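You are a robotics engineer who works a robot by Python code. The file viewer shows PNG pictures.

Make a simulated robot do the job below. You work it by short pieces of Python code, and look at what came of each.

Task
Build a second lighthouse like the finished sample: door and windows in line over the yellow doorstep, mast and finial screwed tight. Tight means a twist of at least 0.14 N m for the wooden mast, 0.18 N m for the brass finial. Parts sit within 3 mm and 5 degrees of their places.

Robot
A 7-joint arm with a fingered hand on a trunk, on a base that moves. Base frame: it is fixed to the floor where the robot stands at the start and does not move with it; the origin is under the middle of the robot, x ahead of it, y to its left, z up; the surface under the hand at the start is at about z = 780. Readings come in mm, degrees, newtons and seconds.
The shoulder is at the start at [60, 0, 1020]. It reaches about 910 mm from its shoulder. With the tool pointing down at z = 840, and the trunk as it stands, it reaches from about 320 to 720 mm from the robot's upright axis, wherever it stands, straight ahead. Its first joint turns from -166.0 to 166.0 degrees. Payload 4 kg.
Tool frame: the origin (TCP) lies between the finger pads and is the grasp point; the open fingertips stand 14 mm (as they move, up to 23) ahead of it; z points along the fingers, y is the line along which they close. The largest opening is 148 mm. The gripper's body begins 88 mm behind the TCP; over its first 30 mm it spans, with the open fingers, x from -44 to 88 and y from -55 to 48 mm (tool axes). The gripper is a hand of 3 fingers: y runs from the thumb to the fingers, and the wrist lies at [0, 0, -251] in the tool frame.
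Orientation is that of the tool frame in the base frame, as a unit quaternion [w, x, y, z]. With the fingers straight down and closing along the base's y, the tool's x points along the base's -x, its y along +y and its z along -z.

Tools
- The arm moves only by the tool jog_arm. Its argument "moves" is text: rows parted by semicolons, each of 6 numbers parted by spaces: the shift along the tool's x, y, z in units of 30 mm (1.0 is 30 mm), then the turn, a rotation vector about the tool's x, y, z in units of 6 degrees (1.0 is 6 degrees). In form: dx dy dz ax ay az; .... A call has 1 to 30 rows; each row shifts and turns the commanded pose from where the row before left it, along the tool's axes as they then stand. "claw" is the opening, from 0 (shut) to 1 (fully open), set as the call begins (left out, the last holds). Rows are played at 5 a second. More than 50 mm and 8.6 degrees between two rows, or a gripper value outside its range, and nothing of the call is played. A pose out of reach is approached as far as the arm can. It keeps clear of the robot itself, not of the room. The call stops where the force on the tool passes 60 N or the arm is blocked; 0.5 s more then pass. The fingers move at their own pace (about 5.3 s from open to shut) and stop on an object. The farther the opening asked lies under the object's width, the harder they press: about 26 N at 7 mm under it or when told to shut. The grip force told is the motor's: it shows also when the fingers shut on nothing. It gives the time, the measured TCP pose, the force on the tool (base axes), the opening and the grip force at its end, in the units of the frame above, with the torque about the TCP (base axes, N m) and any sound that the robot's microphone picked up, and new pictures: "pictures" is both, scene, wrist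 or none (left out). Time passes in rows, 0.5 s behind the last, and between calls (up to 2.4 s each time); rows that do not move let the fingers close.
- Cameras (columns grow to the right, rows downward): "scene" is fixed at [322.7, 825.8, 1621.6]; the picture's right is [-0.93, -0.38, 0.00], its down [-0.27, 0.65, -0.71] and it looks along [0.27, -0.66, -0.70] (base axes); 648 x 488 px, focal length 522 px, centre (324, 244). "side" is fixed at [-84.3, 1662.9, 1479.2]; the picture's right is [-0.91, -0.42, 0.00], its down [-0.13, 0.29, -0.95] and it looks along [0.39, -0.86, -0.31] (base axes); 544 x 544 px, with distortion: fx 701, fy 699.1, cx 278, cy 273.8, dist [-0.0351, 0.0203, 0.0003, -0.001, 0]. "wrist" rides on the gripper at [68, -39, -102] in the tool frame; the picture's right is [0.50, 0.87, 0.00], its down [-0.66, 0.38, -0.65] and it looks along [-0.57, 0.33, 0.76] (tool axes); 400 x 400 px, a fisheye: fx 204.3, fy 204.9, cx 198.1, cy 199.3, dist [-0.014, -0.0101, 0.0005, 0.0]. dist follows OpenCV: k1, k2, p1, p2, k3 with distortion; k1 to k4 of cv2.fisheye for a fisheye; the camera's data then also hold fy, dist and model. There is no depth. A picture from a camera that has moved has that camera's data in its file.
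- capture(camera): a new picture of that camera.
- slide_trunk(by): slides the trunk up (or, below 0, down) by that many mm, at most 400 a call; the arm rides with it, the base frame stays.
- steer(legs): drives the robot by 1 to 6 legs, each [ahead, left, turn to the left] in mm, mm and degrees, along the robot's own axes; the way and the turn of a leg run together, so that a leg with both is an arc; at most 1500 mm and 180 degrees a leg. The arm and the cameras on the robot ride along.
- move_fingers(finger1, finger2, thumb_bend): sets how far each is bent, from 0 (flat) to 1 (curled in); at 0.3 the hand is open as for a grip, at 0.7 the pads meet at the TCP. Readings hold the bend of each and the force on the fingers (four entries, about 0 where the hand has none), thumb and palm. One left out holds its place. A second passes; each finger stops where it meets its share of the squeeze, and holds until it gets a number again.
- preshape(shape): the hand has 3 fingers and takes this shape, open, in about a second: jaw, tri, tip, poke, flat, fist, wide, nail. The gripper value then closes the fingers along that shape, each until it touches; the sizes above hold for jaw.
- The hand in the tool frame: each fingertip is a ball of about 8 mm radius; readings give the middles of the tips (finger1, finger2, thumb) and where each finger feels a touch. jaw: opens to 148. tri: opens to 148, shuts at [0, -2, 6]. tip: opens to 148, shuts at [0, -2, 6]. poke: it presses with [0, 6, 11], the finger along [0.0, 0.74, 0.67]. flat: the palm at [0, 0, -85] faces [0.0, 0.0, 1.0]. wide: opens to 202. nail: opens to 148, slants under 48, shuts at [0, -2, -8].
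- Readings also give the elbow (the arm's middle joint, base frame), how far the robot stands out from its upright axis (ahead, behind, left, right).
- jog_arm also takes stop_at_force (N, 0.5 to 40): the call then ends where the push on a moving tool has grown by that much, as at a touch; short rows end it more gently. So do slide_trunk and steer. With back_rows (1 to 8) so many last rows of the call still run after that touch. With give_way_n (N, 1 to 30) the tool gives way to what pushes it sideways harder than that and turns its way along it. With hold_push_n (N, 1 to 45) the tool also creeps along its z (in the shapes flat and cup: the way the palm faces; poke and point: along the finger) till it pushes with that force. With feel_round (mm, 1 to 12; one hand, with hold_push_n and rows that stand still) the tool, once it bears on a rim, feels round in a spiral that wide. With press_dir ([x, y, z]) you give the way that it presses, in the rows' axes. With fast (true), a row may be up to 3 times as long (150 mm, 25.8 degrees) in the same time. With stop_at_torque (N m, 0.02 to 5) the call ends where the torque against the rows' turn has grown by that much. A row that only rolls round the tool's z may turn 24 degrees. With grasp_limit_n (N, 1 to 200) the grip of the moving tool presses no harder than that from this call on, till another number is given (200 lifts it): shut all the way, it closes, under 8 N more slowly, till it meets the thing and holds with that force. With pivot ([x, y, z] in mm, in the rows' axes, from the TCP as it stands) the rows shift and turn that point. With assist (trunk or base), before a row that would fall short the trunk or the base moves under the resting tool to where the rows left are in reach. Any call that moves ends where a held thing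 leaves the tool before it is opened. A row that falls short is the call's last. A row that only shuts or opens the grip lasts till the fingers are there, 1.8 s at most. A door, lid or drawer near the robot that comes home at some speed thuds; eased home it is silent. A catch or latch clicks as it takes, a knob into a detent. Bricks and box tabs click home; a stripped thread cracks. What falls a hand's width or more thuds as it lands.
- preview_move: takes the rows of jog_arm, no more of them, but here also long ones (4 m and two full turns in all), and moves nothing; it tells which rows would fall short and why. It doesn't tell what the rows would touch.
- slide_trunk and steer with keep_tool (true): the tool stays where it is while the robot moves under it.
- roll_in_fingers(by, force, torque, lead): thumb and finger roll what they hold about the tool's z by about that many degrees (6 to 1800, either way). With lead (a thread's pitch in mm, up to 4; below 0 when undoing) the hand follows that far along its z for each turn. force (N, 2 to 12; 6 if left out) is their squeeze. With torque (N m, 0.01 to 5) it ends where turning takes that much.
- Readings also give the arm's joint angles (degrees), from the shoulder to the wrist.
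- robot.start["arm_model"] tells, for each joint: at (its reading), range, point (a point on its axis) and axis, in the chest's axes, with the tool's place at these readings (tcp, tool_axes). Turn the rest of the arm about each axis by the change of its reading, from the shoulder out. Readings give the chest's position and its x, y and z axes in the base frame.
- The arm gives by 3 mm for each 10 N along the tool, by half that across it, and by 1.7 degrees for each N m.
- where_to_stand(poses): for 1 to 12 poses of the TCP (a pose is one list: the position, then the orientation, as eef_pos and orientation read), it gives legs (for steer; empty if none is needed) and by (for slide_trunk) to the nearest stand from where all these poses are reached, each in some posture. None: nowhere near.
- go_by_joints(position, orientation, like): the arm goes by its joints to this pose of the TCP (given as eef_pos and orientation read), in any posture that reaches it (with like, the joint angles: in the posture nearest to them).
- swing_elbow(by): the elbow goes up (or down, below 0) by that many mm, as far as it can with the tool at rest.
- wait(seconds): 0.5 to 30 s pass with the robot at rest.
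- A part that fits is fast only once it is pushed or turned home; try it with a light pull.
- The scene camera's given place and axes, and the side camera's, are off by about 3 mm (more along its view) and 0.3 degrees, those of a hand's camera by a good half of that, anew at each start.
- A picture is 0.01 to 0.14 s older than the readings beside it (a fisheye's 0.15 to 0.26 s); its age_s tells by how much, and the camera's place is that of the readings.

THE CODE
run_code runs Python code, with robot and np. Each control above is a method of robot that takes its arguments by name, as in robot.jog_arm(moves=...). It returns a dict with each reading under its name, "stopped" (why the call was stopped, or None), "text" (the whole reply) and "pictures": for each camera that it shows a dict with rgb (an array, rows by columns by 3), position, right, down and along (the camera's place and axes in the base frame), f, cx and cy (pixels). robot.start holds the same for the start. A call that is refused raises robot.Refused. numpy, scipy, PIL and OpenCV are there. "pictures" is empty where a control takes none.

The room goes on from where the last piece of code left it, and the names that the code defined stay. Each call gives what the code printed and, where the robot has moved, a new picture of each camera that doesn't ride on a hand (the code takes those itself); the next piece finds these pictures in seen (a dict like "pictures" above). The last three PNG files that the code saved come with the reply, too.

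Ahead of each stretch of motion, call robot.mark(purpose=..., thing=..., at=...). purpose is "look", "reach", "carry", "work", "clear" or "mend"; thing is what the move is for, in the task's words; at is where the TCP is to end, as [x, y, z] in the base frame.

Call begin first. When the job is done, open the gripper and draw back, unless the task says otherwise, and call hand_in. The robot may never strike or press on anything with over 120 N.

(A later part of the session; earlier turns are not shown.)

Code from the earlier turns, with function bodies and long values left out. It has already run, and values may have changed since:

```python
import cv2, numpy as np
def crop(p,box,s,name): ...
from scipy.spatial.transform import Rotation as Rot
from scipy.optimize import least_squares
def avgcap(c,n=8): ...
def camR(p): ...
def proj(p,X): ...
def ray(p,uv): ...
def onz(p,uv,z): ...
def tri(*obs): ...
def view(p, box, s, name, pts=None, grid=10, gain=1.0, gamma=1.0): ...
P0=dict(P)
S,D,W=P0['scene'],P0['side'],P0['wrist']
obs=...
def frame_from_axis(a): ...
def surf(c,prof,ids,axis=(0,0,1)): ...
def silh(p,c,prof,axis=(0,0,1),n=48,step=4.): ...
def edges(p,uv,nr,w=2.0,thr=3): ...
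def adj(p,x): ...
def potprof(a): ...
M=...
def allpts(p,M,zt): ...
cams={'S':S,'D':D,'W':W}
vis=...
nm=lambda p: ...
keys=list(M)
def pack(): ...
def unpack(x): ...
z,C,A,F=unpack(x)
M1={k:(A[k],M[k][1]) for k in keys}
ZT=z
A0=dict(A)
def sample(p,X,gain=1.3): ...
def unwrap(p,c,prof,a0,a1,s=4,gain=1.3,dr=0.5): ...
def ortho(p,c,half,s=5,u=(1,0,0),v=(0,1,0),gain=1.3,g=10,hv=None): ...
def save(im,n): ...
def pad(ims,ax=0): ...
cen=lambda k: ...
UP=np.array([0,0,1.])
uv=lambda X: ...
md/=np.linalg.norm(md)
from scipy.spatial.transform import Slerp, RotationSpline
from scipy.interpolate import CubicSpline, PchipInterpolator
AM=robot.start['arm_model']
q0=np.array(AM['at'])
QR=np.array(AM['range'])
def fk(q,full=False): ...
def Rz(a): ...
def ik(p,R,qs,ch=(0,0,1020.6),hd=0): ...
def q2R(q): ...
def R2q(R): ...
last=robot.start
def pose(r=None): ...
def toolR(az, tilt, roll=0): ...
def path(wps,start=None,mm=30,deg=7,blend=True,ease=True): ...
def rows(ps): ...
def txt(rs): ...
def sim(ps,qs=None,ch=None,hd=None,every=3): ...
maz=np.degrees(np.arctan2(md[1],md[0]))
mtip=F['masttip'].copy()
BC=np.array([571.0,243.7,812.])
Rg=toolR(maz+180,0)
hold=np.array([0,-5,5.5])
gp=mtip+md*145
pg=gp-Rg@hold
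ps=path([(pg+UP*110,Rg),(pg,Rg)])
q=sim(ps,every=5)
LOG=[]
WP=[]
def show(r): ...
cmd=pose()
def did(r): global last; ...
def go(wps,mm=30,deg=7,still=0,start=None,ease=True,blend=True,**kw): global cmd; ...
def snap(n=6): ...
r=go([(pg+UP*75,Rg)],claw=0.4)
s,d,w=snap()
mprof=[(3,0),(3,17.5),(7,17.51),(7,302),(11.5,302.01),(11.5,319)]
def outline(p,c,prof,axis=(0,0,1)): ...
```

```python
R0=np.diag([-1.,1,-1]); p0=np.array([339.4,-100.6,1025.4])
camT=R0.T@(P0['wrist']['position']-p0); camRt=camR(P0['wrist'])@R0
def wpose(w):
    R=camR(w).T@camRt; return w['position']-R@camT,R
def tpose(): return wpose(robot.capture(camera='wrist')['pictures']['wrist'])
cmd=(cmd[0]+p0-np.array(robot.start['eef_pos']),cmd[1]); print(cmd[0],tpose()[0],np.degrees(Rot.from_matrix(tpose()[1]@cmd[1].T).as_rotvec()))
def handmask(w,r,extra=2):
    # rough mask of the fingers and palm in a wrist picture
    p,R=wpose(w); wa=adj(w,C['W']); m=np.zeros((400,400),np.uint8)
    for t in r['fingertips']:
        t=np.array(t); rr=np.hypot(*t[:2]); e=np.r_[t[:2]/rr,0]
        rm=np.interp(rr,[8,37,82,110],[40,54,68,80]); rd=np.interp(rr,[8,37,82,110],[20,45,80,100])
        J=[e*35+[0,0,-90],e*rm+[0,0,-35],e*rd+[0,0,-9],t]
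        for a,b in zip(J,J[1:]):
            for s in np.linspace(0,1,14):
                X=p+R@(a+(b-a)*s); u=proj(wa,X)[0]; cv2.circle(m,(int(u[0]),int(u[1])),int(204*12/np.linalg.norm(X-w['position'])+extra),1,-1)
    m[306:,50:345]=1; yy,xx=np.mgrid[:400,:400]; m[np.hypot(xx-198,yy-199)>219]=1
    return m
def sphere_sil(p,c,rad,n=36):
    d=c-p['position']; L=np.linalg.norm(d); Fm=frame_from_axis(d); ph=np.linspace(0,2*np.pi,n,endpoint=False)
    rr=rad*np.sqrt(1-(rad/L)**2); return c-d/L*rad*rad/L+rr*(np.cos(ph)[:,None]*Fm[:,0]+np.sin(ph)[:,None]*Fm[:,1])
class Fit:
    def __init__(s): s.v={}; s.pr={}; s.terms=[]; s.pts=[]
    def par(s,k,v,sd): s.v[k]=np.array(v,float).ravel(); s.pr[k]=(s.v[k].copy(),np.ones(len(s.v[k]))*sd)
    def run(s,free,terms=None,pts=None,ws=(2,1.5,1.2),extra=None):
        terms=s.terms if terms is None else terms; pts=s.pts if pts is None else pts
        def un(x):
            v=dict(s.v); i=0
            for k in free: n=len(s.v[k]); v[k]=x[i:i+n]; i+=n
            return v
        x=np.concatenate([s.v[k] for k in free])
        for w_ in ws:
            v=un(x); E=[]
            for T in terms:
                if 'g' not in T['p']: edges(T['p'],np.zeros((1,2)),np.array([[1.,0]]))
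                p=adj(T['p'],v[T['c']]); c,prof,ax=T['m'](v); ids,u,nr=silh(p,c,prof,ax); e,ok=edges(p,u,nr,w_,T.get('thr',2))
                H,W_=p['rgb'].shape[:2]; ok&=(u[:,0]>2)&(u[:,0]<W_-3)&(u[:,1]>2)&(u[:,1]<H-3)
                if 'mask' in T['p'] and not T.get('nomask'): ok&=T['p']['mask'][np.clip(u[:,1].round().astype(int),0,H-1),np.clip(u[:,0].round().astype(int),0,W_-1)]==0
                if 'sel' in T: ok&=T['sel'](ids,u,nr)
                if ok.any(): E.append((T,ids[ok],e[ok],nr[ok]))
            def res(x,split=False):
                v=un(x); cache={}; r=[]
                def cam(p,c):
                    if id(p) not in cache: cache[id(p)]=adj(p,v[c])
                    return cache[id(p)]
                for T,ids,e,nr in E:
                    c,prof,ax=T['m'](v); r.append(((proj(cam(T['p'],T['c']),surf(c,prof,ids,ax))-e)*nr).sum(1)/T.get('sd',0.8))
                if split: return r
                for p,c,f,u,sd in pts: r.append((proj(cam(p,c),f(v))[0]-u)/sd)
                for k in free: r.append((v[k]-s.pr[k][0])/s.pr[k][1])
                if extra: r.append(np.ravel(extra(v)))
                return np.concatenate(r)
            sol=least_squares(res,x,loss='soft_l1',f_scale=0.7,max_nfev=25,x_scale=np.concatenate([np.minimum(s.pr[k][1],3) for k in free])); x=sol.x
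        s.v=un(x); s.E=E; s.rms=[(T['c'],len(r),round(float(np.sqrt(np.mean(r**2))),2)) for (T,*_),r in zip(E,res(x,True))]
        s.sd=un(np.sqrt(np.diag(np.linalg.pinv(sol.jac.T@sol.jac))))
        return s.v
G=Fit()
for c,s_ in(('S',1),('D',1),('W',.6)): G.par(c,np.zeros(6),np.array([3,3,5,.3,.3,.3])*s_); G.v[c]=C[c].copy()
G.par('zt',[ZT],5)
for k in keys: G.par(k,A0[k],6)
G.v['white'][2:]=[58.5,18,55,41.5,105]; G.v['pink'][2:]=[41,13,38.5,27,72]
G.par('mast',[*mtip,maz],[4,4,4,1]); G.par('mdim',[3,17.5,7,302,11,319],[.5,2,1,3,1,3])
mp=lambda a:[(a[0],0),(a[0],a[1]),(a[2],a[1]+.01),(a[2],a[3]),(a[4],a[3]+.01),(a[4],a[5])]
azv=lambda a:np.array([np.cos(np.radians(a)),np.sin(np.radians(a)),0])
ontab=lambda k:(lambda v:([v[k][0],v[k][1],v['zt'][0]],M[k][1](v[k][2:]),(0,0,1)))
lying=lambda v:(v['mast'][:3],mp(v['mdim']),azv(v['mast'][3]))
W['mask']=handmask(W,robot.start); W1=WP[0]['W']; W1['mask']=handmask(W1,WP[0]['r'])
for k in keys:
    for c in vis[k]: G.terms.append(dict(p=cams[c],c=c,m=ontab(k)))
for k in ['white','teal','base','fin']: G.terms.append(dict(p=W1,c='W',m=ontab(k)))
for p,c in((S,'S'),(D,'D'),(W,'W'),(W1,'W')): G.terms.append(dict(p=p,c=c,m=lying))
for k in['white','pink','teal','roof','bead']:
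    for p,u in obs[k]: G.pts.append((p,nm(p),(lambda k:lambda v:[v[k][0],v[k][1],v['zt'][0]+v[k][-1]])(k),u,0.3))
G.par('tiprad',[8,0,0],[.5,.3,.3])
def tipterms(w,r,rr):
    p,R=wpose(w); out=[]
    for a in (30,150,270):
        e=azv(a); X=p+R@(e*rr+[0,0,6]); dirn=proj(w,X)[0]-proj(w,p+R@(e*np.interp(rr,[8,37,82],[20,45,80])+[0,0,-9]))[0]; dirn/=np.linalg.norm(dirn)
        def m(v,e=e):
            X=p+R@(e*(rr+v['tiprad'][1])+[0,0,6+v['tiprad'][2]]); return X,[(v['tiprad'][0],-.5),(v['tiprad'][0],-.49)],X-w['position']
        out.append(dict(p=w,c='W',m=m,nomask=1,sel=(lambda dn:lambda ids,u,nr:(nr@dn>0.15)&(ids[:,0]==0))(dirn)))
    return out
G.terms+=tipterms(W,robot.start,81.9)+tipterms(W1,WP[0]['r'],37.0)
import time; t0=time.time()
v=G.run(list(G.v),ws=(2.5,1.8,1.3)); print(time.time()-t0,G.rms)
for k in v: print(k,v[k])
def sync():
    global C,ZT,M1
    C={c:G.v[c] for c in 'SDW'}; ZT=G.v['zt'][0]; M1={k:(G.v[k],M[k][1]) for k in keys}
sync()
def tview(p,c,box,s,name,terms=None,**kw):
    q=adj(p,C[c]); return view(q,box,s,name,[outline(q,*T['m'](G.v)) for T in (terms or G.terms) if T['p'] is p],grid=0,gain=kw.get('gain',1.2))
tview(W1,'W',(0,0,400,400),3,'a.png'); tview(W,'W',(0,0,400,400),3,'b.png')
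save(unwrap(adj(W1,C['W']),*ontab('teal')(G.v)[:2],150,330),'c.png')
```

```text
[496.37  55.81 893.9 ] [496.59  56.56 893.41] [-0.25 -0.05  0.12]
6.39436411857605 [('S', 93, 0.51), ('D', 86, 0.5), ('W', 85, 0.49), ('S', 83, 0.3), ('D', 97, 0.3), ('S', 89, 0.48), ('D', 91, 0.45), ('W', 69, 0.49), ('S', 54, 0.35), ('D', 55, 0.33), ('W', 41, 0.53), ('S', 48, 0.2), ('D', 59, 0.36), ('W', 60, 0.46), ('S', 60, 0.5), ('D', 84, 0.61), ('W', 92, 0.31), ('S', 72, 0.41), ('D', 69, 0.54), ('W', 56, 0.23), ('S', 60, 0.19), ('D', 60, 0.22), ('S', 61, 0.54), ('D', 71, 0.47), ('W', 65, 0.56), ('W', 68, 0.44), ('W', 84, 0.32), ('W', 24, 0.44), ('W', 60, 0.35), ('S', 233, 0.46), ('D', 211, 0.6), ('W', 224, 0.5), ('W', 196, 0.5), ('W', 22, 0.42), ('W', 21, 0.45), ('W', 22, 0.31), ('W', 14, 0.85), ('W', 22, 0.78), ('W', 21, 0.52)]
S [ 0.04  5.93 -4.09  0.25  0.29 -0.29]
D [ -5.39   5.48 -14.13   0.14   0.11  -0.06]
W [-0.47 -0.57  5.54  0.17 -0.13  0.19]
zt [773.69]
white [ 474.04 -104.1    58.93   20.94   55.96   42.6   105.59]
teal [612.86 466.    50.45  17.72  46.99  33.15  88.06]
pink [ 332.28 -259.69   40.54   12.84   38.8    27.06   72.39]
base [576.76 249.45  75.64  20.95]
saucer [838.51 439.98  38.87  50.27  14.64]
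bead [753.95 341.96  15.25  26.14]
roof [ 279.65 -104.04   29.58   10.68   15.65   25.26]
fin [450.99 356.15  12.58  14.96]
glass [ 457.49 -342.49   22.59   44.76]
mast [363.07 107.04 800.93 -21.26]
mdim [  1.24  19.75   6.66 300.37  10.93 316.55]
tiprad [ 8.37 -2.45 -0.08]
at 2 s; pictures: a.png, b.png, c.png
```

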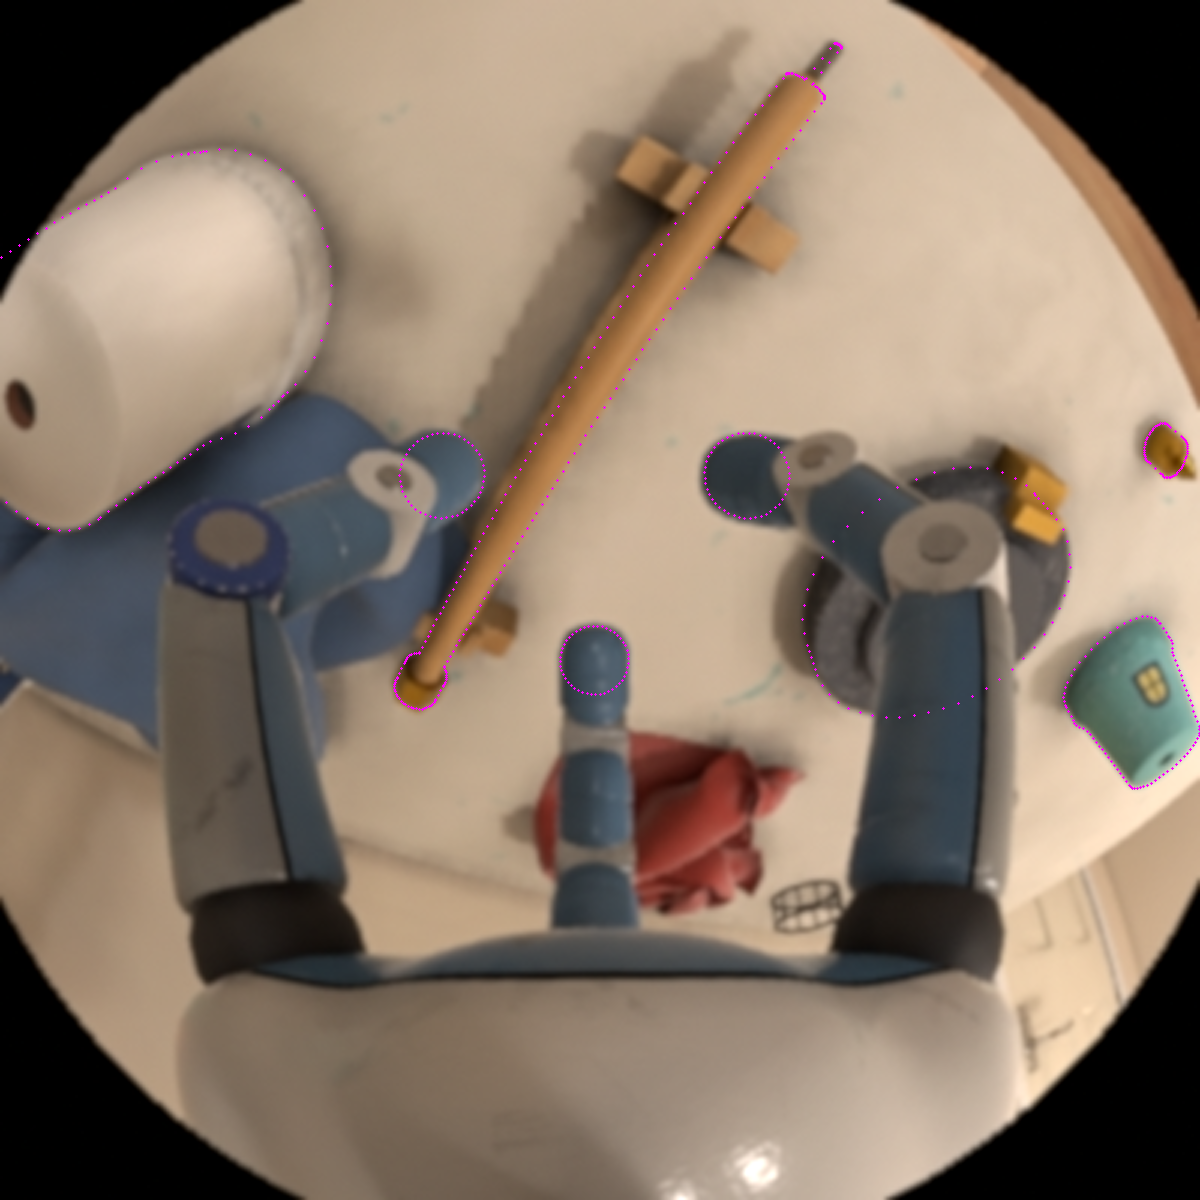

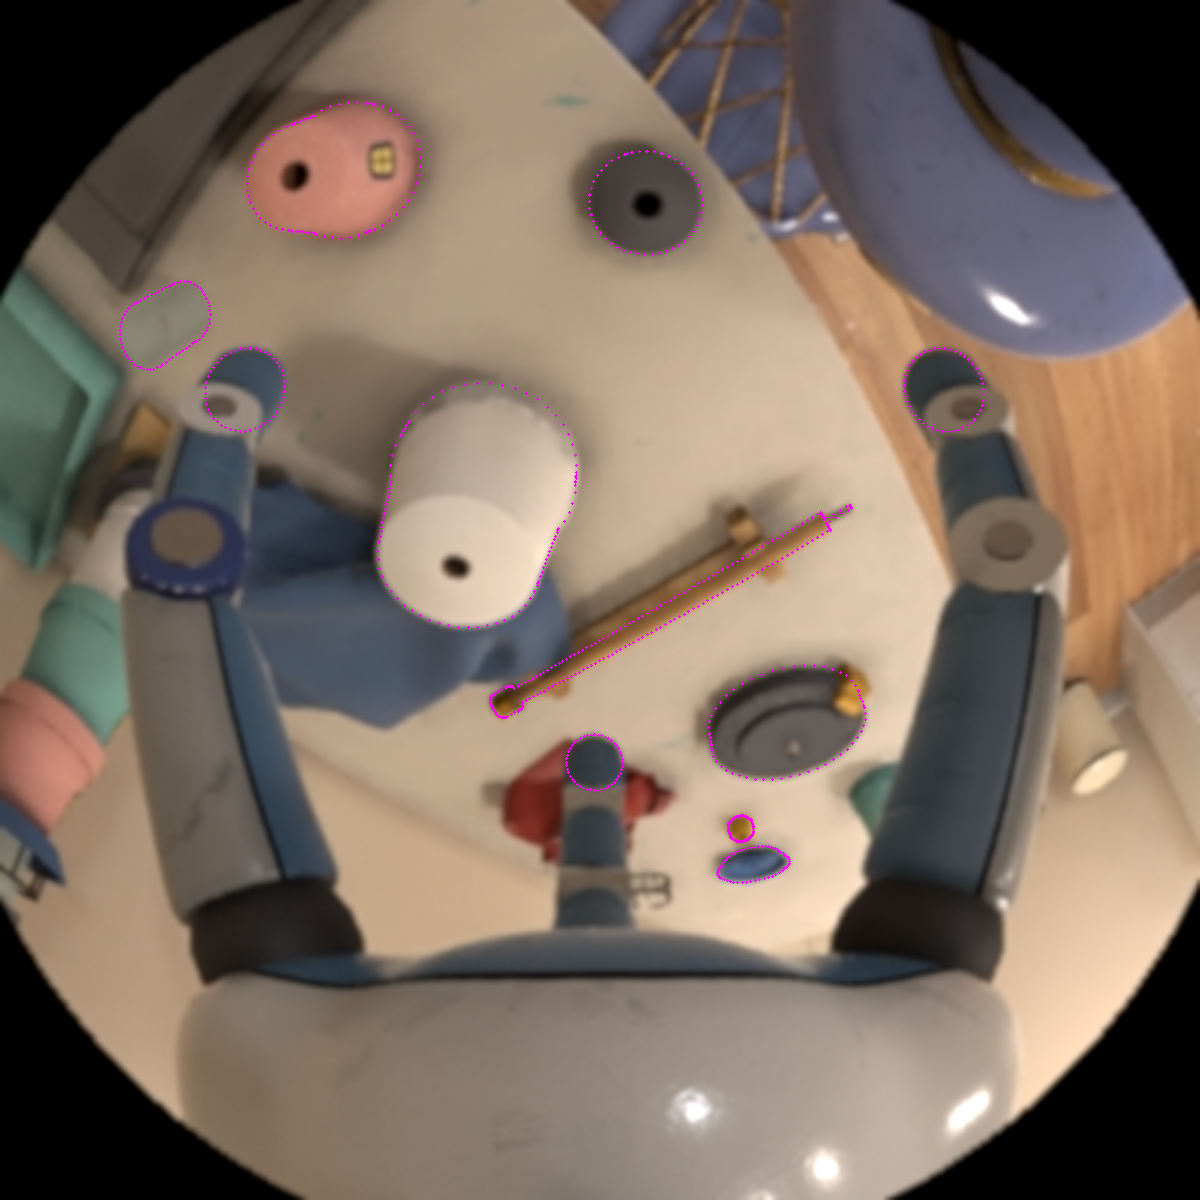

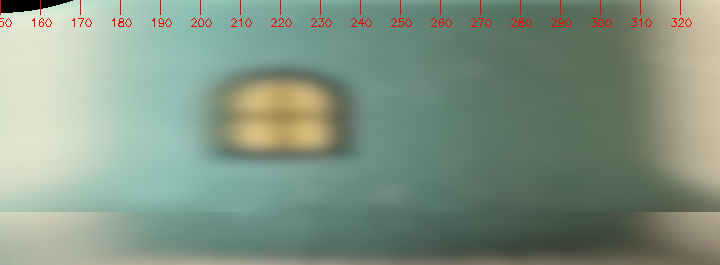

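```python
import inspect
def rob(r,c=0.7): return np.sign(r)*c*np.sqrt(np.log1p((r/c)**2))
def run(s,free,terms=None,pts=None,ws=(2,1.5,1.2),extra=None):
    terms=s.terms if terms is None else terms; pts=s.pts if pts is None else pts
    def un(x):
        v=dict(s.v); i=0
        for k in free: n=len(s.v[k]); v[k]=x[i:i+n]; i+=n
        return v
    x=np.concatenate([s.v[k] for k in free])
    for w_ in ws:
        v=un(x); E=[]
        for T in terms:
            if 'g' not in T['p']: edges(T['p'],np.zeros((1,2)),np.array([[1.,0]]))
            p=camv(T['p'],T['c'],v); c,prof,ax=T['m'](v); ids,u,nr=silh(p,c,prof,ax); e,ok=edges(p,u,nr,w_,T.get('thr',2))
            H,W_=p['rgb'].shape[:2]; ok&=(u[:,0]>2)&(u[:,0]<W_-3)&(u[:,1]>2)&(u[:,1]<H-3)
            if 'mask' in T['p'] and not T.get('nomask'): ok&=T['p']['mask'][np.clip(u[:,1].round().astype(int),0,H-1),np.clip(u[:,0].round().astype(int),0,W_-1)]==0
            if 'sel' in T: ok&=T['sel'](ids,u,nr)
            k=np.flatnonzero(ok)
            if len(k):
                k=k[np.unique(np.round(u[k]/1.5),axis=0,return_index=True)[1]]
                E.append((T,ids[k],e[k],nr[k]))
        def res(x,split=False):
            v=un(x); cache={}; r=[]
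            def cam(p,c):
                if id(p) not in cache: cache[id(p)]=camv(p,c,v)
                return cache[id(p)]
            for T,ids,e,nr in E:
                c,prof,ax=T['m'](v); d=((proj(cam(T['p'],T['c']),surf(c,prof,ids,ax))-e)*nr).sum(1); r.append(d if split else rob(d,.5)/T.get('sd',0.8))
            if split: return r
            for p,c,f,u,sd in pts: r.append((proj(cam(p,c),f(v))[0]-u)/sd)
            for k in free: r.append((v[k]-s.pr[k][0])/s.pr[k][1])
            if extra: r.append(np.ravel(extra(v)))
            return np.concatenate(r)
        sol=least_squares(res,x,max_nfev=25,x_scale=np.concatenate([np.minimum(s.pr[k][1],3) for k in free])); x=sol.x
    s.v=un(x); s.E=E; s.rms=[(T['c'],len(r),round(float(np.sqrt(np.mean(r**2))),2)) for (T,*_),r in zip(E,res(x,True))]
    s.sd=un(np.sqrt(np.diag(np.linalg.pinv(sol.jac.T@sol.jac)))); s.cost=sol.cost
    return s.v
Fit.run=run
def camv(p,c,v=None):
    v=v or G.v; x=v[c]+(v[p['key']] if 'key' in p else 0); return adj(p,x)
def reg(w,key): w['key']=key; G.par(key,np.zeros(6),np.array([.5,.5,.5,.1,.1,.1]))
reg(W,'w_0'); reg(W1,'w_1')
G.pr['mdim']=(np.array([3,18,7,302,11,319.]),np.array([.1,2,.3,3,.5,3]))
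G.pr['zt']=(np.array([780.]),np.array([8.]))
for k in keys: G.pr[k]=(G.v[k].copy(),G.pr[k][1]*3)
G.pr['mast']=(G.v['mast'].copy(),np.array([20,20,20,2.]))
tt=G.terms[-6:]; G.terms=G.terms[:-6]
G.pts.append((W1,'W',lambda v:[v['white'][0],v['white'][1],v['zt'][0]+v['white'][-1]],(20.5/3-.5,405/3-.5),0.5))
v=G.run([k for k in G.v if k!='tiprad'],ws=(1.8,1.3,1.3)); print(G.cost,G.rms)
for k in v: print(k,v[k],G.sd[k][:3])
sync()
def tview(p,c,box,s,name,terms=None,**kw):
    q=camv(p,c); return view(q,box,s,name,[outline(q,*T['m'](G.v)) for T in (terms or G.terms) if T['p'] is p],grid=kw.get('grid',0),gain=kw.get('gain',1.2))
G.v['tiprad']=np.array([8,0,0.])
tview(W1,'W',(0,0,400,400),3,'a.png',G.terms+tt)
def tipsil(q,p,R,rr): return [sphere_sil(q,p+R@(azv(a)*rr+[0,0,6]),8) for a in (30,150,270)]
q=camv(S,'S'); a=view(q,(440,110,540,180),7,None,tipsil(q,p0,R0,81.9),grid=0,gain=1.3)
q=camv(D,'D'); b=view(q,(370,190,450,245),8,None,tipsil(q,p0,R0,81.9),grid=0,gain=1.3)
q=camv(WP[0]['S'],'S'); c=view(q,(340,185,440,255),7,None,tipsil(q,*wpose(W1),37),grid=0,gain=1.3)
q=camv(WP[0]['D'],'D'); d=view(q,(290,245,370,300),8,None,tipsil(q,*wpose(W1),37),grid=0,gain=1.3)
save(pad([pad([a,b],1),pad([c,d],1)]),'b.png')
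```

```text
123.99920550386616 [('S', 80, 0.34), ('D', 73, 0.37), ('W', 76, 0.3), ('S', 74, 0.21), ('D', 90, 0.27), ('S', 75, 0.34), ('D', 67, 0.35), ('W', 57, 0.43), ('S', 53, 0.29), ('D', 53, 0.24), ('W', 38, 0.41), ('S', 48, 0.12), ('D', 52, 0.27), ('W', 42, 0.38), ('S', 33, 0.37), ('D', 31, 0.54), ('W', 21, 0.23), ('S', 52, 0.32), ('D', 38, 0.48), ('W', 41, 0.14), ('S', 36, 0.14), ('D', 27, 0.16), ('S', 42, 0.43), ('D', 40, 0.37), ('W', 54, 0.42), ('W', 62, 0.28), ('W', 72, 0.23), ('W', 23, 0.32), ('W', 33, 0.3), ('S', 151, 0.39), ('D', 116, 0.44), ('W', 129, 0.48), ('W', 150, 0.33)]
S [ 0.91  2.86 -1.83  0.22  0.15 -0.13] [1.82 1.91 2.51]
D [-3.3   0.47 -4.88  0.15  0.06  0.03] [2.4  2.13 3.71]
W [-2.16  0.98  0.55  0.04 -0.25  0.15] [1.3  1.44 1.94]
zt [779.6] [1.93]
white [ 471.79 -105.74   59.1    19.64   56.16   42.3   104.83] [1.56 1.35 0.26]
teal [609.3  462.69  50.28  17.11  46.97  32.72  87.63] [1.59 1.62 0.26]
pink [ 330.6  -260.98   40.57   12.84   38.85   26.9    72.11] [1.68 1.5  0.42]
base [573.22 247.08  75.43  20.32] [1.57 1.43 0.29]
saucer [832.97 437.33  39.44  50.03  14.19] [1.96 1.79 1.04]
bead [749.33 339.51  15.22  25.99] [1.78 1.66 0.31]
roof [ 277.99 -105.87   29.5    10.34   14.79   25.65] [1.65 1.36 0.2 ]
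fin [448.26 353.45  12.53  14.88] [1.54 1.5  0.23]
glass [ 455.26 -343.11   22.54   44.29] [1.79 1.64 0.32]
mast [361.05 104.63 806.09 -21.22] [1.62 1.32 1.91]
mdim [  2.96  19.29   6.77 298.69  10.99 314.91] [0.1  0.57 0.08]
tiprad [ 8.37 -2.45 -0.08] [ 8.37 -2.45 -0.08]
w_0 [ 0.18  0.11  0.12  0.05 -0.07  0.06] [0.47 0.44 0.45]
w_1 [-0.35 -0.03 -0.1  -0.04 -0.01 -0.01] [0.46 0.43 0.45]
at 2 s; pictures: a.png, b.png
```

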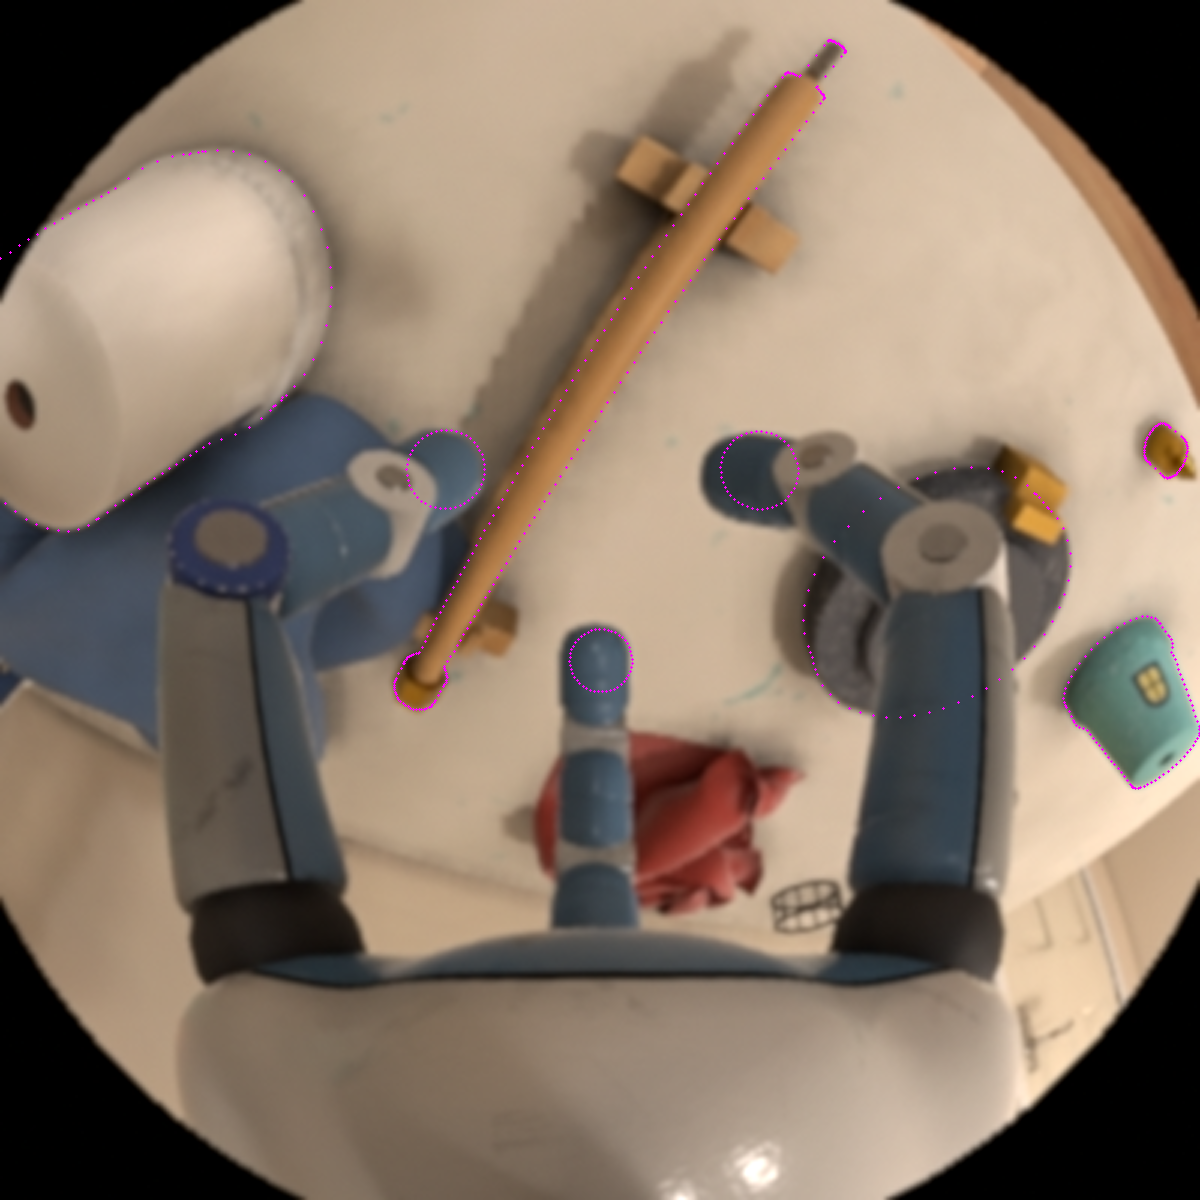

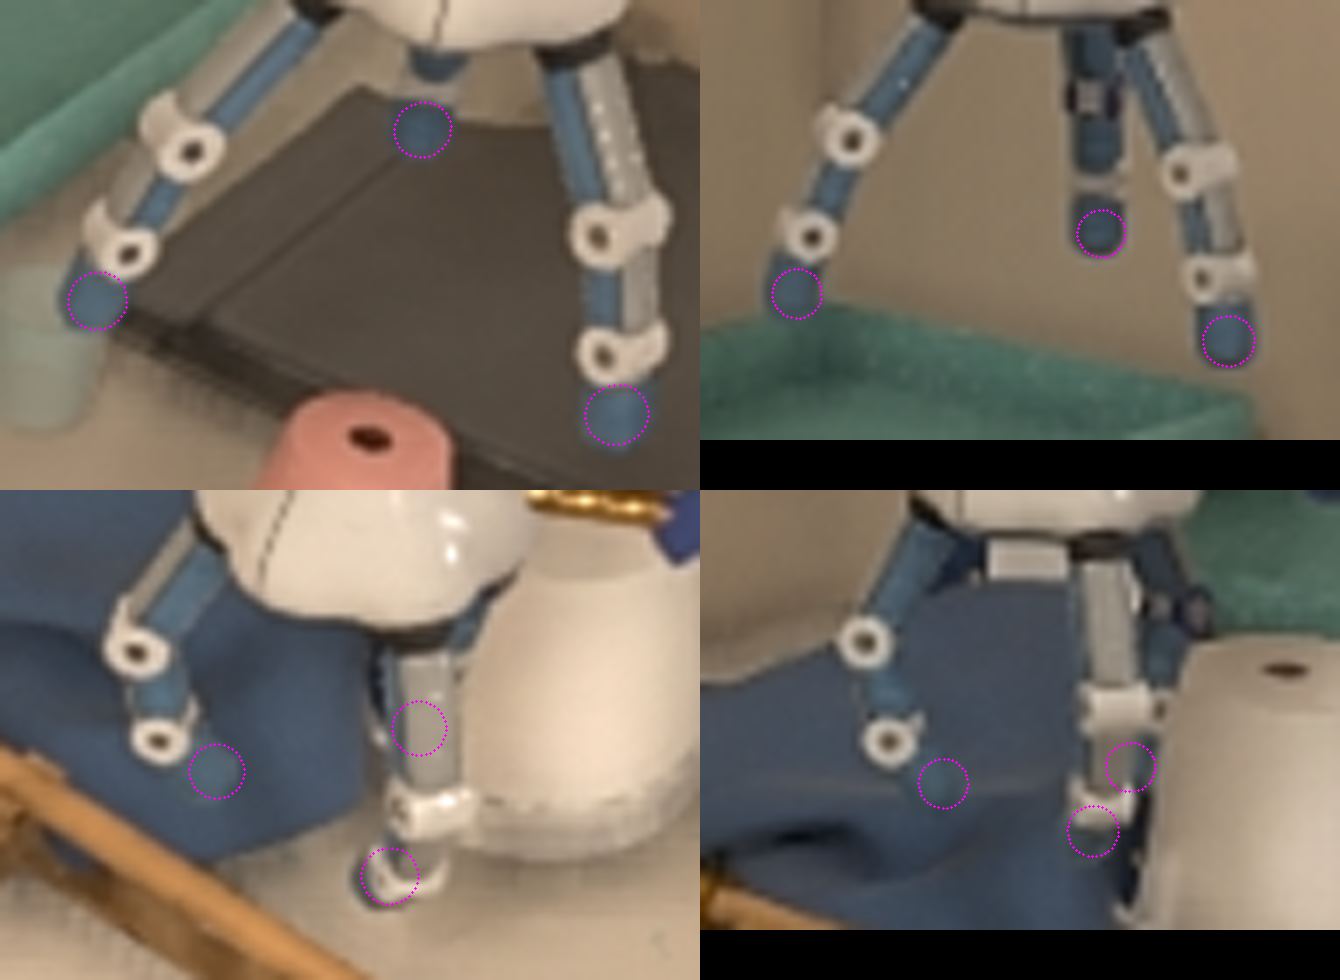

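```python
G.par('tiprad',[8.5,0,0],[.6,.3,.3])
def tipterms(pic,c,w,rr,which=(30,150,270),sd=.8):
    p,R=wpose(w); out=[]
    for a in which:
        e=azv(a); X=p+R@(e*rr+[0,0,6]); dirn=proj(pic,X)[0]-proj(pic,p+R@(e*np.interp(rr,[8,37,82],[22,52,80])+[0,0,-9]))[0]; dirn/=np.linalg.norm(dirn)
        def m(v,e=e):
            X=p+R@(e*(rr+v['tiprad'][1])+[0,0,6+v['tiprad'][2]]); return X,[(v['tiprad'][0],0),(v['tiprad'][0],.01)],X-pic['position']
        out.append(dict(p=pic,c=c,m=m,nomask=1,sd=sd,sel=(lambda dn:lambda ids,u,nr:(nr@dn>0.0))(dirn)))
    return out
G.terms+=tipterms(W,'W',W,81.9,sd=1.5)+tipterms(W1,'W',W1,36.8,sd=1.5)+tipterms(S,'S',W,81.9)+tipterms(D,'D',W,81.9)
v=G.run(list(G.v),ws=(4,2,1.3),terms=G.terms) if False else None
G.run(['W','tiprad'],terms=G.terms[-12:-6],pts=[],ws=(5,3)); print(G.v['W'],G.v['tiprad'])
Wt=G.v['W'].copy(); G.v['W']=(C['W']+Wt)/2
v=G.run(list(G.v),ws=(2.5,1.8,1.3)); print(G.cost,G.rms[-12:])
for k in v: print(k,v[k],G.sd[k][:3])
sync(); tview(W1,'W',(0,0,400,400),3,'a.png')
```

```text
[-0.64 -0.4   1.95 -0.   -0.05  0.15] [ 8.78 -0.06 -0.02]
130.66527250461428 [('W', 24, 0.27), ('W', 20, 0.36), ('W', 24, 0.36), ('W', 6, 0.55), ('W', 7, 0.75), ('W', 21, 0.38), ('S', 14, 0.25), ('S', 10, 0.32), ('S', 9, 0.11), ('D', 10, 0.25), ('D', 5, 0.29), ('D', 9, 0.14)]
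S [ 1.11  1.94 -1.82  0.3   0.11 -0.07] [1.52 1.47 1.73]
D [-2.52  0.18 -4.71  0.18  0.05  0.07] [2.16 1.87 3.16]
W [-1.46 -0.16  0.28  0.07 -0.25  0.16] [0.43 0.51 0.6 ]
zt [779.5] [0.81]
white [ 470.58 -105.34   59.1    19.75   56.11   42.25  104.66] [0.37 0.36 0.24]
teal [608.04 462.79  50.29  16.95  46.99  32.73  87.57] [0.78 0.98 0.25]
pink [ 329.44 -260.22   40.45   10.72   39.15   26.85   72.36] [0.4  0.7  0.42]
base [571.95 247.31  75.4   20.23] [0.64 0.67 0.28]
saucer [831.43 437.69  39.49  49.96  14.13] [1.24 1.08 1.01]
bead [747.9  339.86  15.17  25.88] [1.   0.96 0.3 ]
roof [ 276.93 -105.58   29.44   10.43   14.89   25.8 ] [0.38 0.4  0.19]
fin [447.03 353.45  12.56  14.81] [0.61 0.81 0.23]
glass [ 454.09 -342.42   22.52   44.12] [0.63 0.97 0.32]
mast [359.94 104.87 805.93 -21.21] [0.56 0.4  0.75]
mdim [  2.96  19.39   6.78 298.53  10.98 314.66] [0.1  0.57 0.08]
tiprad [ 8.69  0.48 -0.01] [0.21 0.21 0.3 ]
w_0 [ 0.37  0.05  0.35  0.07 -0.07  0.06] [0.4  0.39 0.42]
w_1 [-0.48 -0.06 -0.34 -0.04 -0.   -0.01] [0.4  0.39 0.42]
at 2 s; pictures: a.png
```

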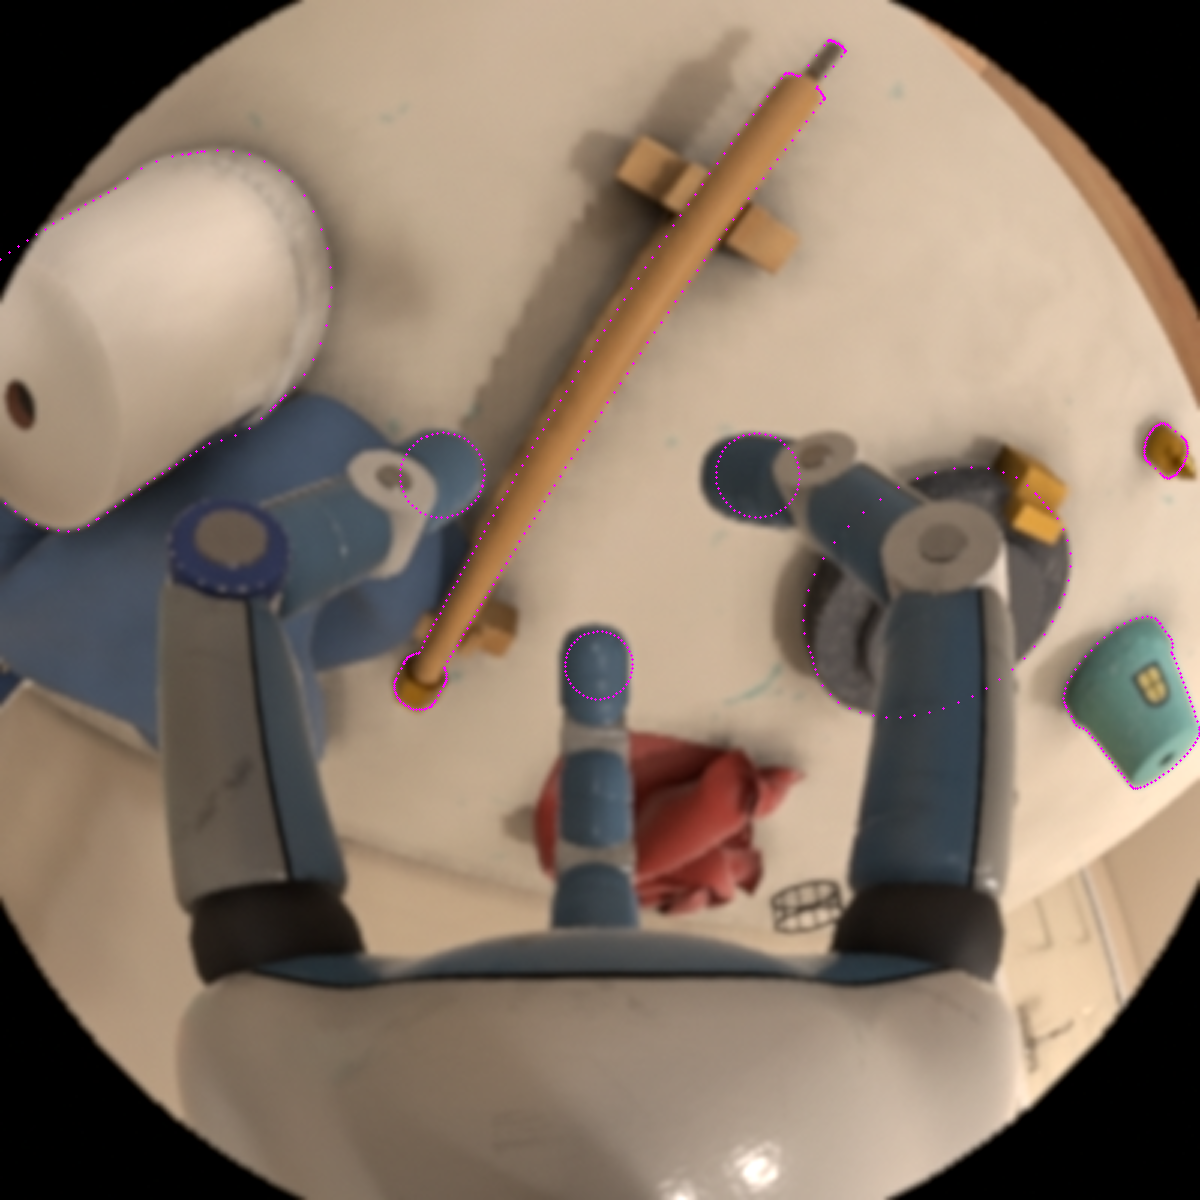

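```python
mtip=G.v['mast'][:3]+[0,0,.4]; maz=G.v['mast'][3]; md=azv(maz)
Rg=toolR(maz+180,0); hold=np.array([0,-5,5.5]); gp=mtip+md*146; pg=gp-Rg@hold; print(pg)
robot.mark(purpose='reach',thing='wooden mast',at=[float(v) for v in pg])
r=go([(pg,Rg)],mm=22)
r=did(robot.jog_arm(moves=txt([np.zeros(6)]*3),claw=0.0))
print(r['text'])
s,d,w=snap(3)
view(w,(0,0,400,400),2.5,'a.png',[outline(w,*lying(G.v))],grid=0,gain=1.2)
```

```text
[497.86  56.71 811.83]
stop: None | t 3.9 pos [499.1, 56.7, 811.2] q [0.0, 0.183, 0.983, 0.0] F [0.0, -0.2, -0.1] T [-0.01, 0.01, 0.03] open 57.9 grip 0.1
  bend [0.54, 0.54, 0.54] ff [0.0, 0.0, 0.0, 0.0, 0.0, 0.1] tips [[31.5, 18.9, 5.7], [-32.1, 19.1, 6.5], [0.3, -37.1, 6.3]] J [-14.1, 32.0, -8.5, 108.6, 7.0, 39.9, -67.4] chest [0.2, -0.3, 1020.6]
   {"joints allow a turn about the tool's z of": [280.0, -160.0]}
  err [ 1.2 -0.  -0.6] [0.   0.   0.12]
stop: None | t 6.9 pos [499.1, 56.8, 811.4] q [0.001, 0.183, 0.983, -0.001] F [0.4, 0.0, 0.2] T [0.02, 0.0, -0.02] open 12.2 grip 26.2
  bend [0.71, 0.71, 0.64] ff [0.0, 0.0, 0.0, 0.0, 23.1, 0.0] tips [[5.4, 3.1, 4.9], [-4.2, 3.5, 5.1], [0.6, -18.9, 6.8]] J [-14.1, 31.9, -8.5, 108.6, 7.0, 39.9, -67.4] chest [0.1, -0.3, 1020.6]
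   {'mean force': [0.18, 0.06, 0.1], 'touch': [None, None, [-0.2, -14.0, 3.2]], "joints allow a turn about the tool's z of": [280.0, -160.0]}
time_s: 6.9
eef_pos: [499.1, 56.8, 811.4]
orientation: [0.001, 0.183, 0.983, -0.001]
ft_force: [0.4, 0.0, 0.2]
mean force: [0.18, 0.06, 0.1]
torque: [0.02, 0.0, -0.02]
opening: 12.2
finger_force: 26.2
shape: jaw
bend: [0.71, 0.71, 0.64]
finger forces: [0.0, 0.0, 0.0, 0.0, 23.1, 0.0]
fingertips: [[5.4, 3.1, 4.9], [-4.2, 3.5, 5.1], [0.6, -18.9, 6.8]]
touch: [-, -, [-0.2, -14.0, 3.2]]
joint angles: [-14.1, 31.9, -8.5, 108.6, 7.0, 39.9, -67.4]
elbow: [262.0, 45.1, 1288.5]
joints allow a turn about the tool's z of: [280.0, -160.0]
trunk travel left (down, up): [-455.0, 135.0]
robot x, y, heading: [-0.1, 2.0, 0.2]
stands out: [552.0, 285.0, 328.0, 261.0]
chest position: [0.1, -0.3, 1020.6]
chest axes: [[1.0, 0.0, -0.0001], [0.0, 1.0, -0.0001], [0.0001, 0.0001, 1.0]]
at 7 s; pictures: scene, side, a.png
```

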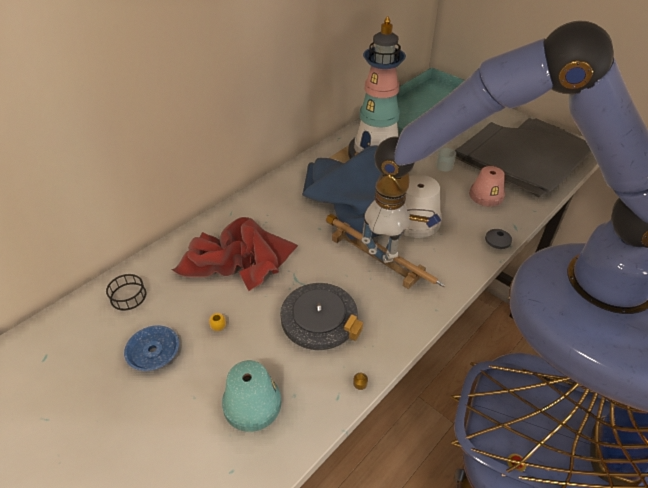

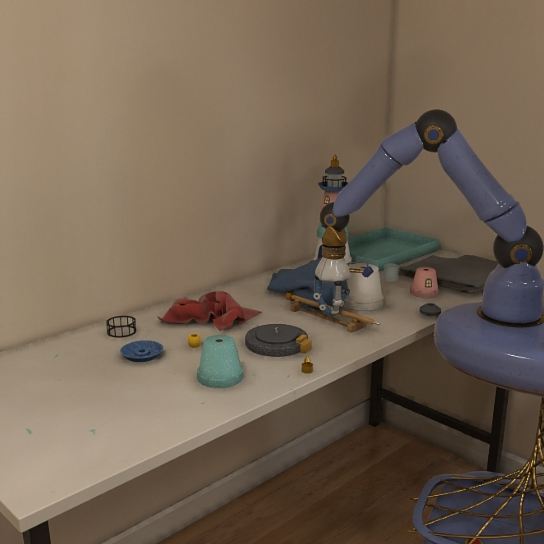

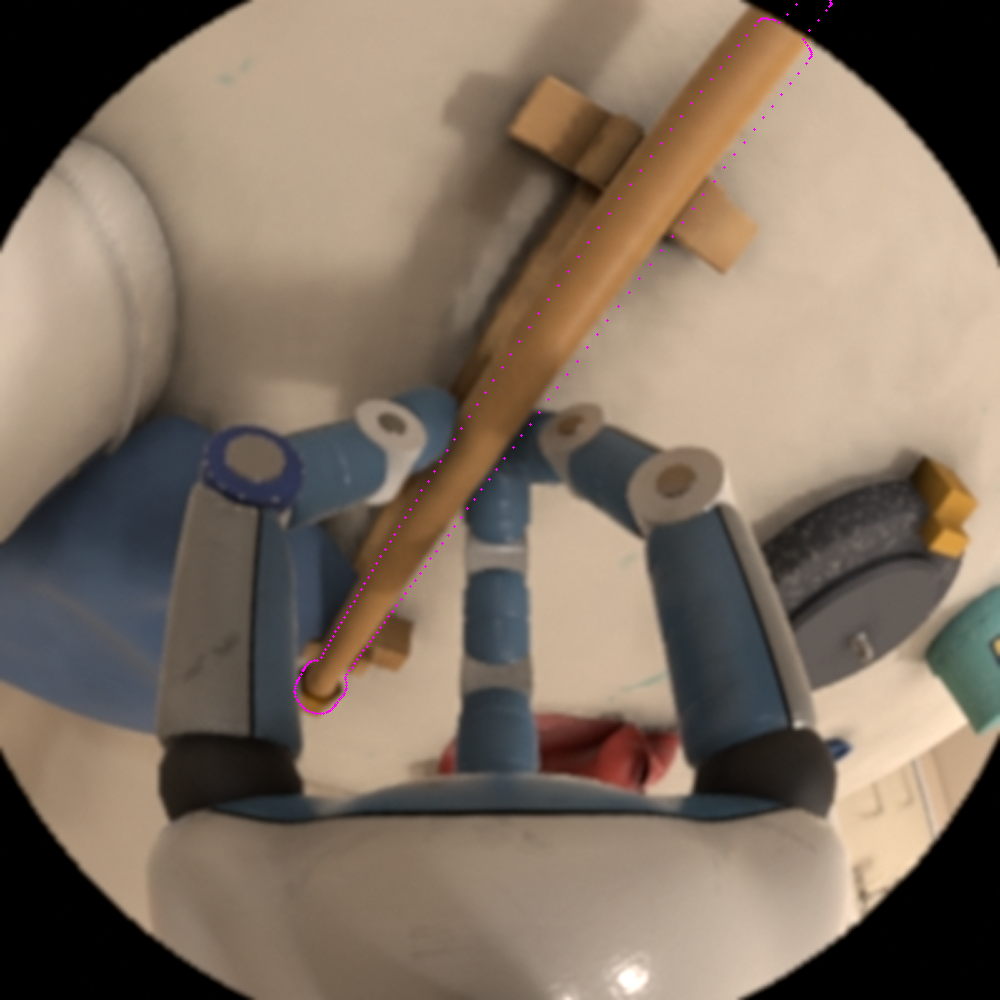

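```python
hold=np.array([0,0.5,6.8]); pg=gp-Rg@hold
robot.mark(purpose='mend',thing='wooden mast',at=[float(v) for v in pg])
rs=[np.zeros(6)]*2+rows(path([(pg,Rg)],start=cmd,mm=2))
r=did(robot.jog_arm(moves=txt(rs),claw=0.35)); cmd=(pg,Rg)
s,d,w=snap(5); W2=WP[-1]['W']; W2['mask']=handmask(W2,last); reg(W2,'w_2')
print(wpose(W2)[0],pg)
G.par('mast2',G.v['mast'],[3,3,.6,1]); ly2=lambda v:(v['mast2'][:3],mp(v['mdim']),azv(v['mast2'][3]))
T2=[dict(p=W2,c='W',m=ly2),dict(p=WP[-1]['S'],c='S',m=ly2),dict(p=WP[-1]['D'],c='D',m=ly2),dict(p=W2,c='W',m=ontab('white')),dict(p=W2,c='W',m=ontab('base'))]
G.run(['mast2','w_2'],T2,[],ws=(3,2,1.3)); print(G.v['mast2'],G.v['w_2'],G.rms)
p,R=wpose(W2); print(R.T@(G.v['mast2'][:3]+146*azv(G.v['mast2'][3])-p))
tview(W2,'W',(0,0,400,400),2.5,'a.png',T2)
```

```text
stop: None | t 9.5 pos [497.9, 51.1, 812.3] q [0.001, 0.183, 0.983, -0.001] F [1.8, 0.6, 0.6] T [0.02, 0.02, -0.03] open 52.3 grip 0.0
  bend [0.56, 0.56, 0.56] ff [0.1, 0.0, 0.0, 0.0, 0.0, 0.1] tips [[28.6, 16.9, 6.8], [-29.3, 17.2, 5.6], [-0.8, -34.3, 6.2]] J [-13.5, 31.3, -8.5, 109.3, 6.9, 39.8, -68.0] chest [0.1, -0.4, 1020.6]
   {"joints allow a turn about the tool's z of": [280.0, -160.0]}
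[496.65  50.51 814.26] [495.87  51.59 813.13]
[360.36 105.85 807.16 -21.91] [-0.07  0.39  0.25  0.1  -0.12  0.18] [('W', 61, 0.5), ('S', 125, 0.7), ('D', 107, 0.61), ('W', 30, 0.61), ('W', 21, 0.33)]
[1.11 0.54 7.09]
at 10 s; pictures: scene, side, a.png
```

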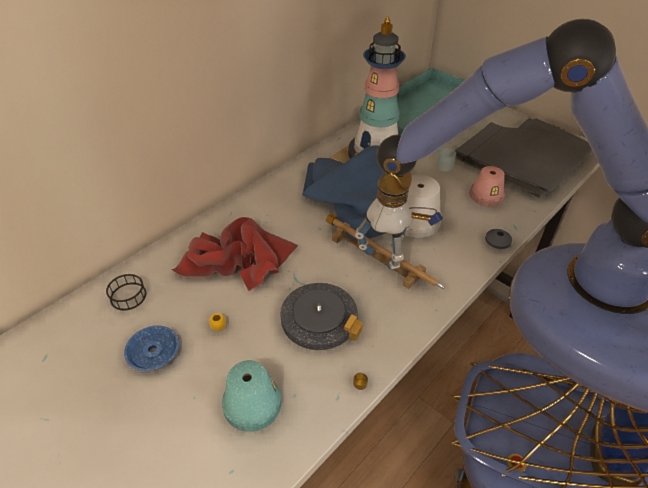

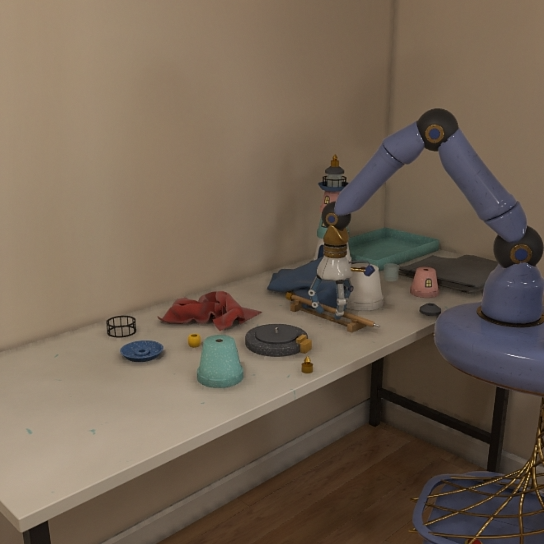

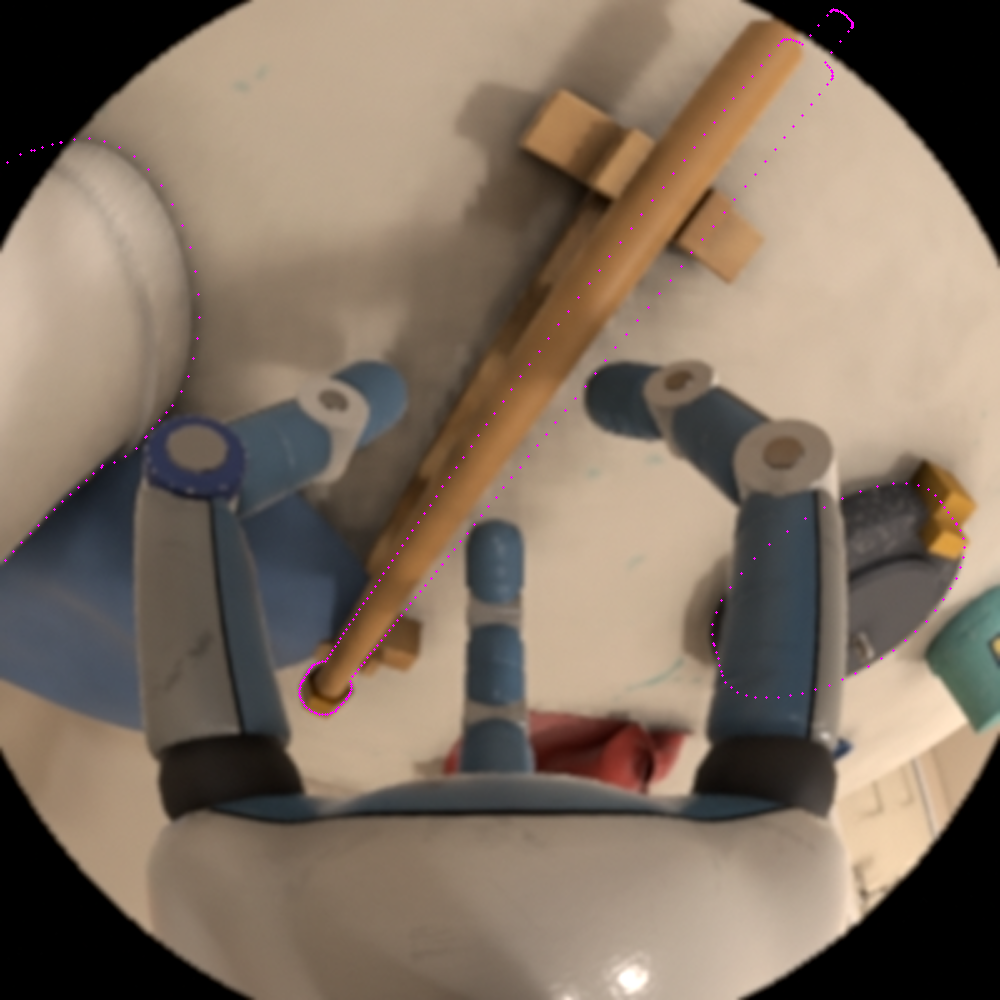

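```python
a=view(S,(320,205,455,300),6,None,gain=1.3); b=view(WP[-1]['S'],(320,205,455,300),6,None,gain=1.3); save(pad([a,b]),'b.png')
mv=np.cross(UP,md)
G.par('mast2',np.r_[G.v['mast'][:3]-mv*8,G.v['mast'][3]+1.6,0],[5,5,5,3,3]); 
ly2=lambda v:(v['mast2'][:3],mp(v['mdim']),azv(v['mast2'][3])+UP*np.radians(v['mast2'][4]))
T2=[dict(p=W2,c='W',m=ly2),dict(p=WP[-1]['S'],c='S',m=ly2),dict(p=WP[-1]['D'],c='D',m=ly2)]
G.v['w_2']*=0
G.run(['mast2'],T2[:1],[],ws=(5,3)); print(G.v['mast2'])
G.run(['mast2'],T2,[],ws=(2,1.3)); print(G.v['mast2'],G.sd['mast2'],G.rms)
p,R=wpose(W2); c,_,ax=ly2(G.v); print(R.T@(c+146*ax-p),R.T@ax)
tview(W2,'W',(0,0,400,400),2.5,'a.png',T2)
print(np.degrees(Rot.from_matrix(R@cmd[1].T).as_rotvec()),fk(last['joint angles'])[0]+last['chest position'])
```

```text
[353.29  98.69 809.12 -20.39   0.02]
[358.49  97.89 805.83 -20.28  -0.2 ] [0.3  0.19 0.33 0.05 0.1 ] [('W', 139, 0.52), ('S', 152, 0.57), ('D', 113, 0.51)]
[ 0.01 -3.42  8.96] [-1.    0.01  0.01]
[-0.3  -0.09  0.25] [496.87  50.55 814.02]
at 10 s; pictures: b.png, a.png
```

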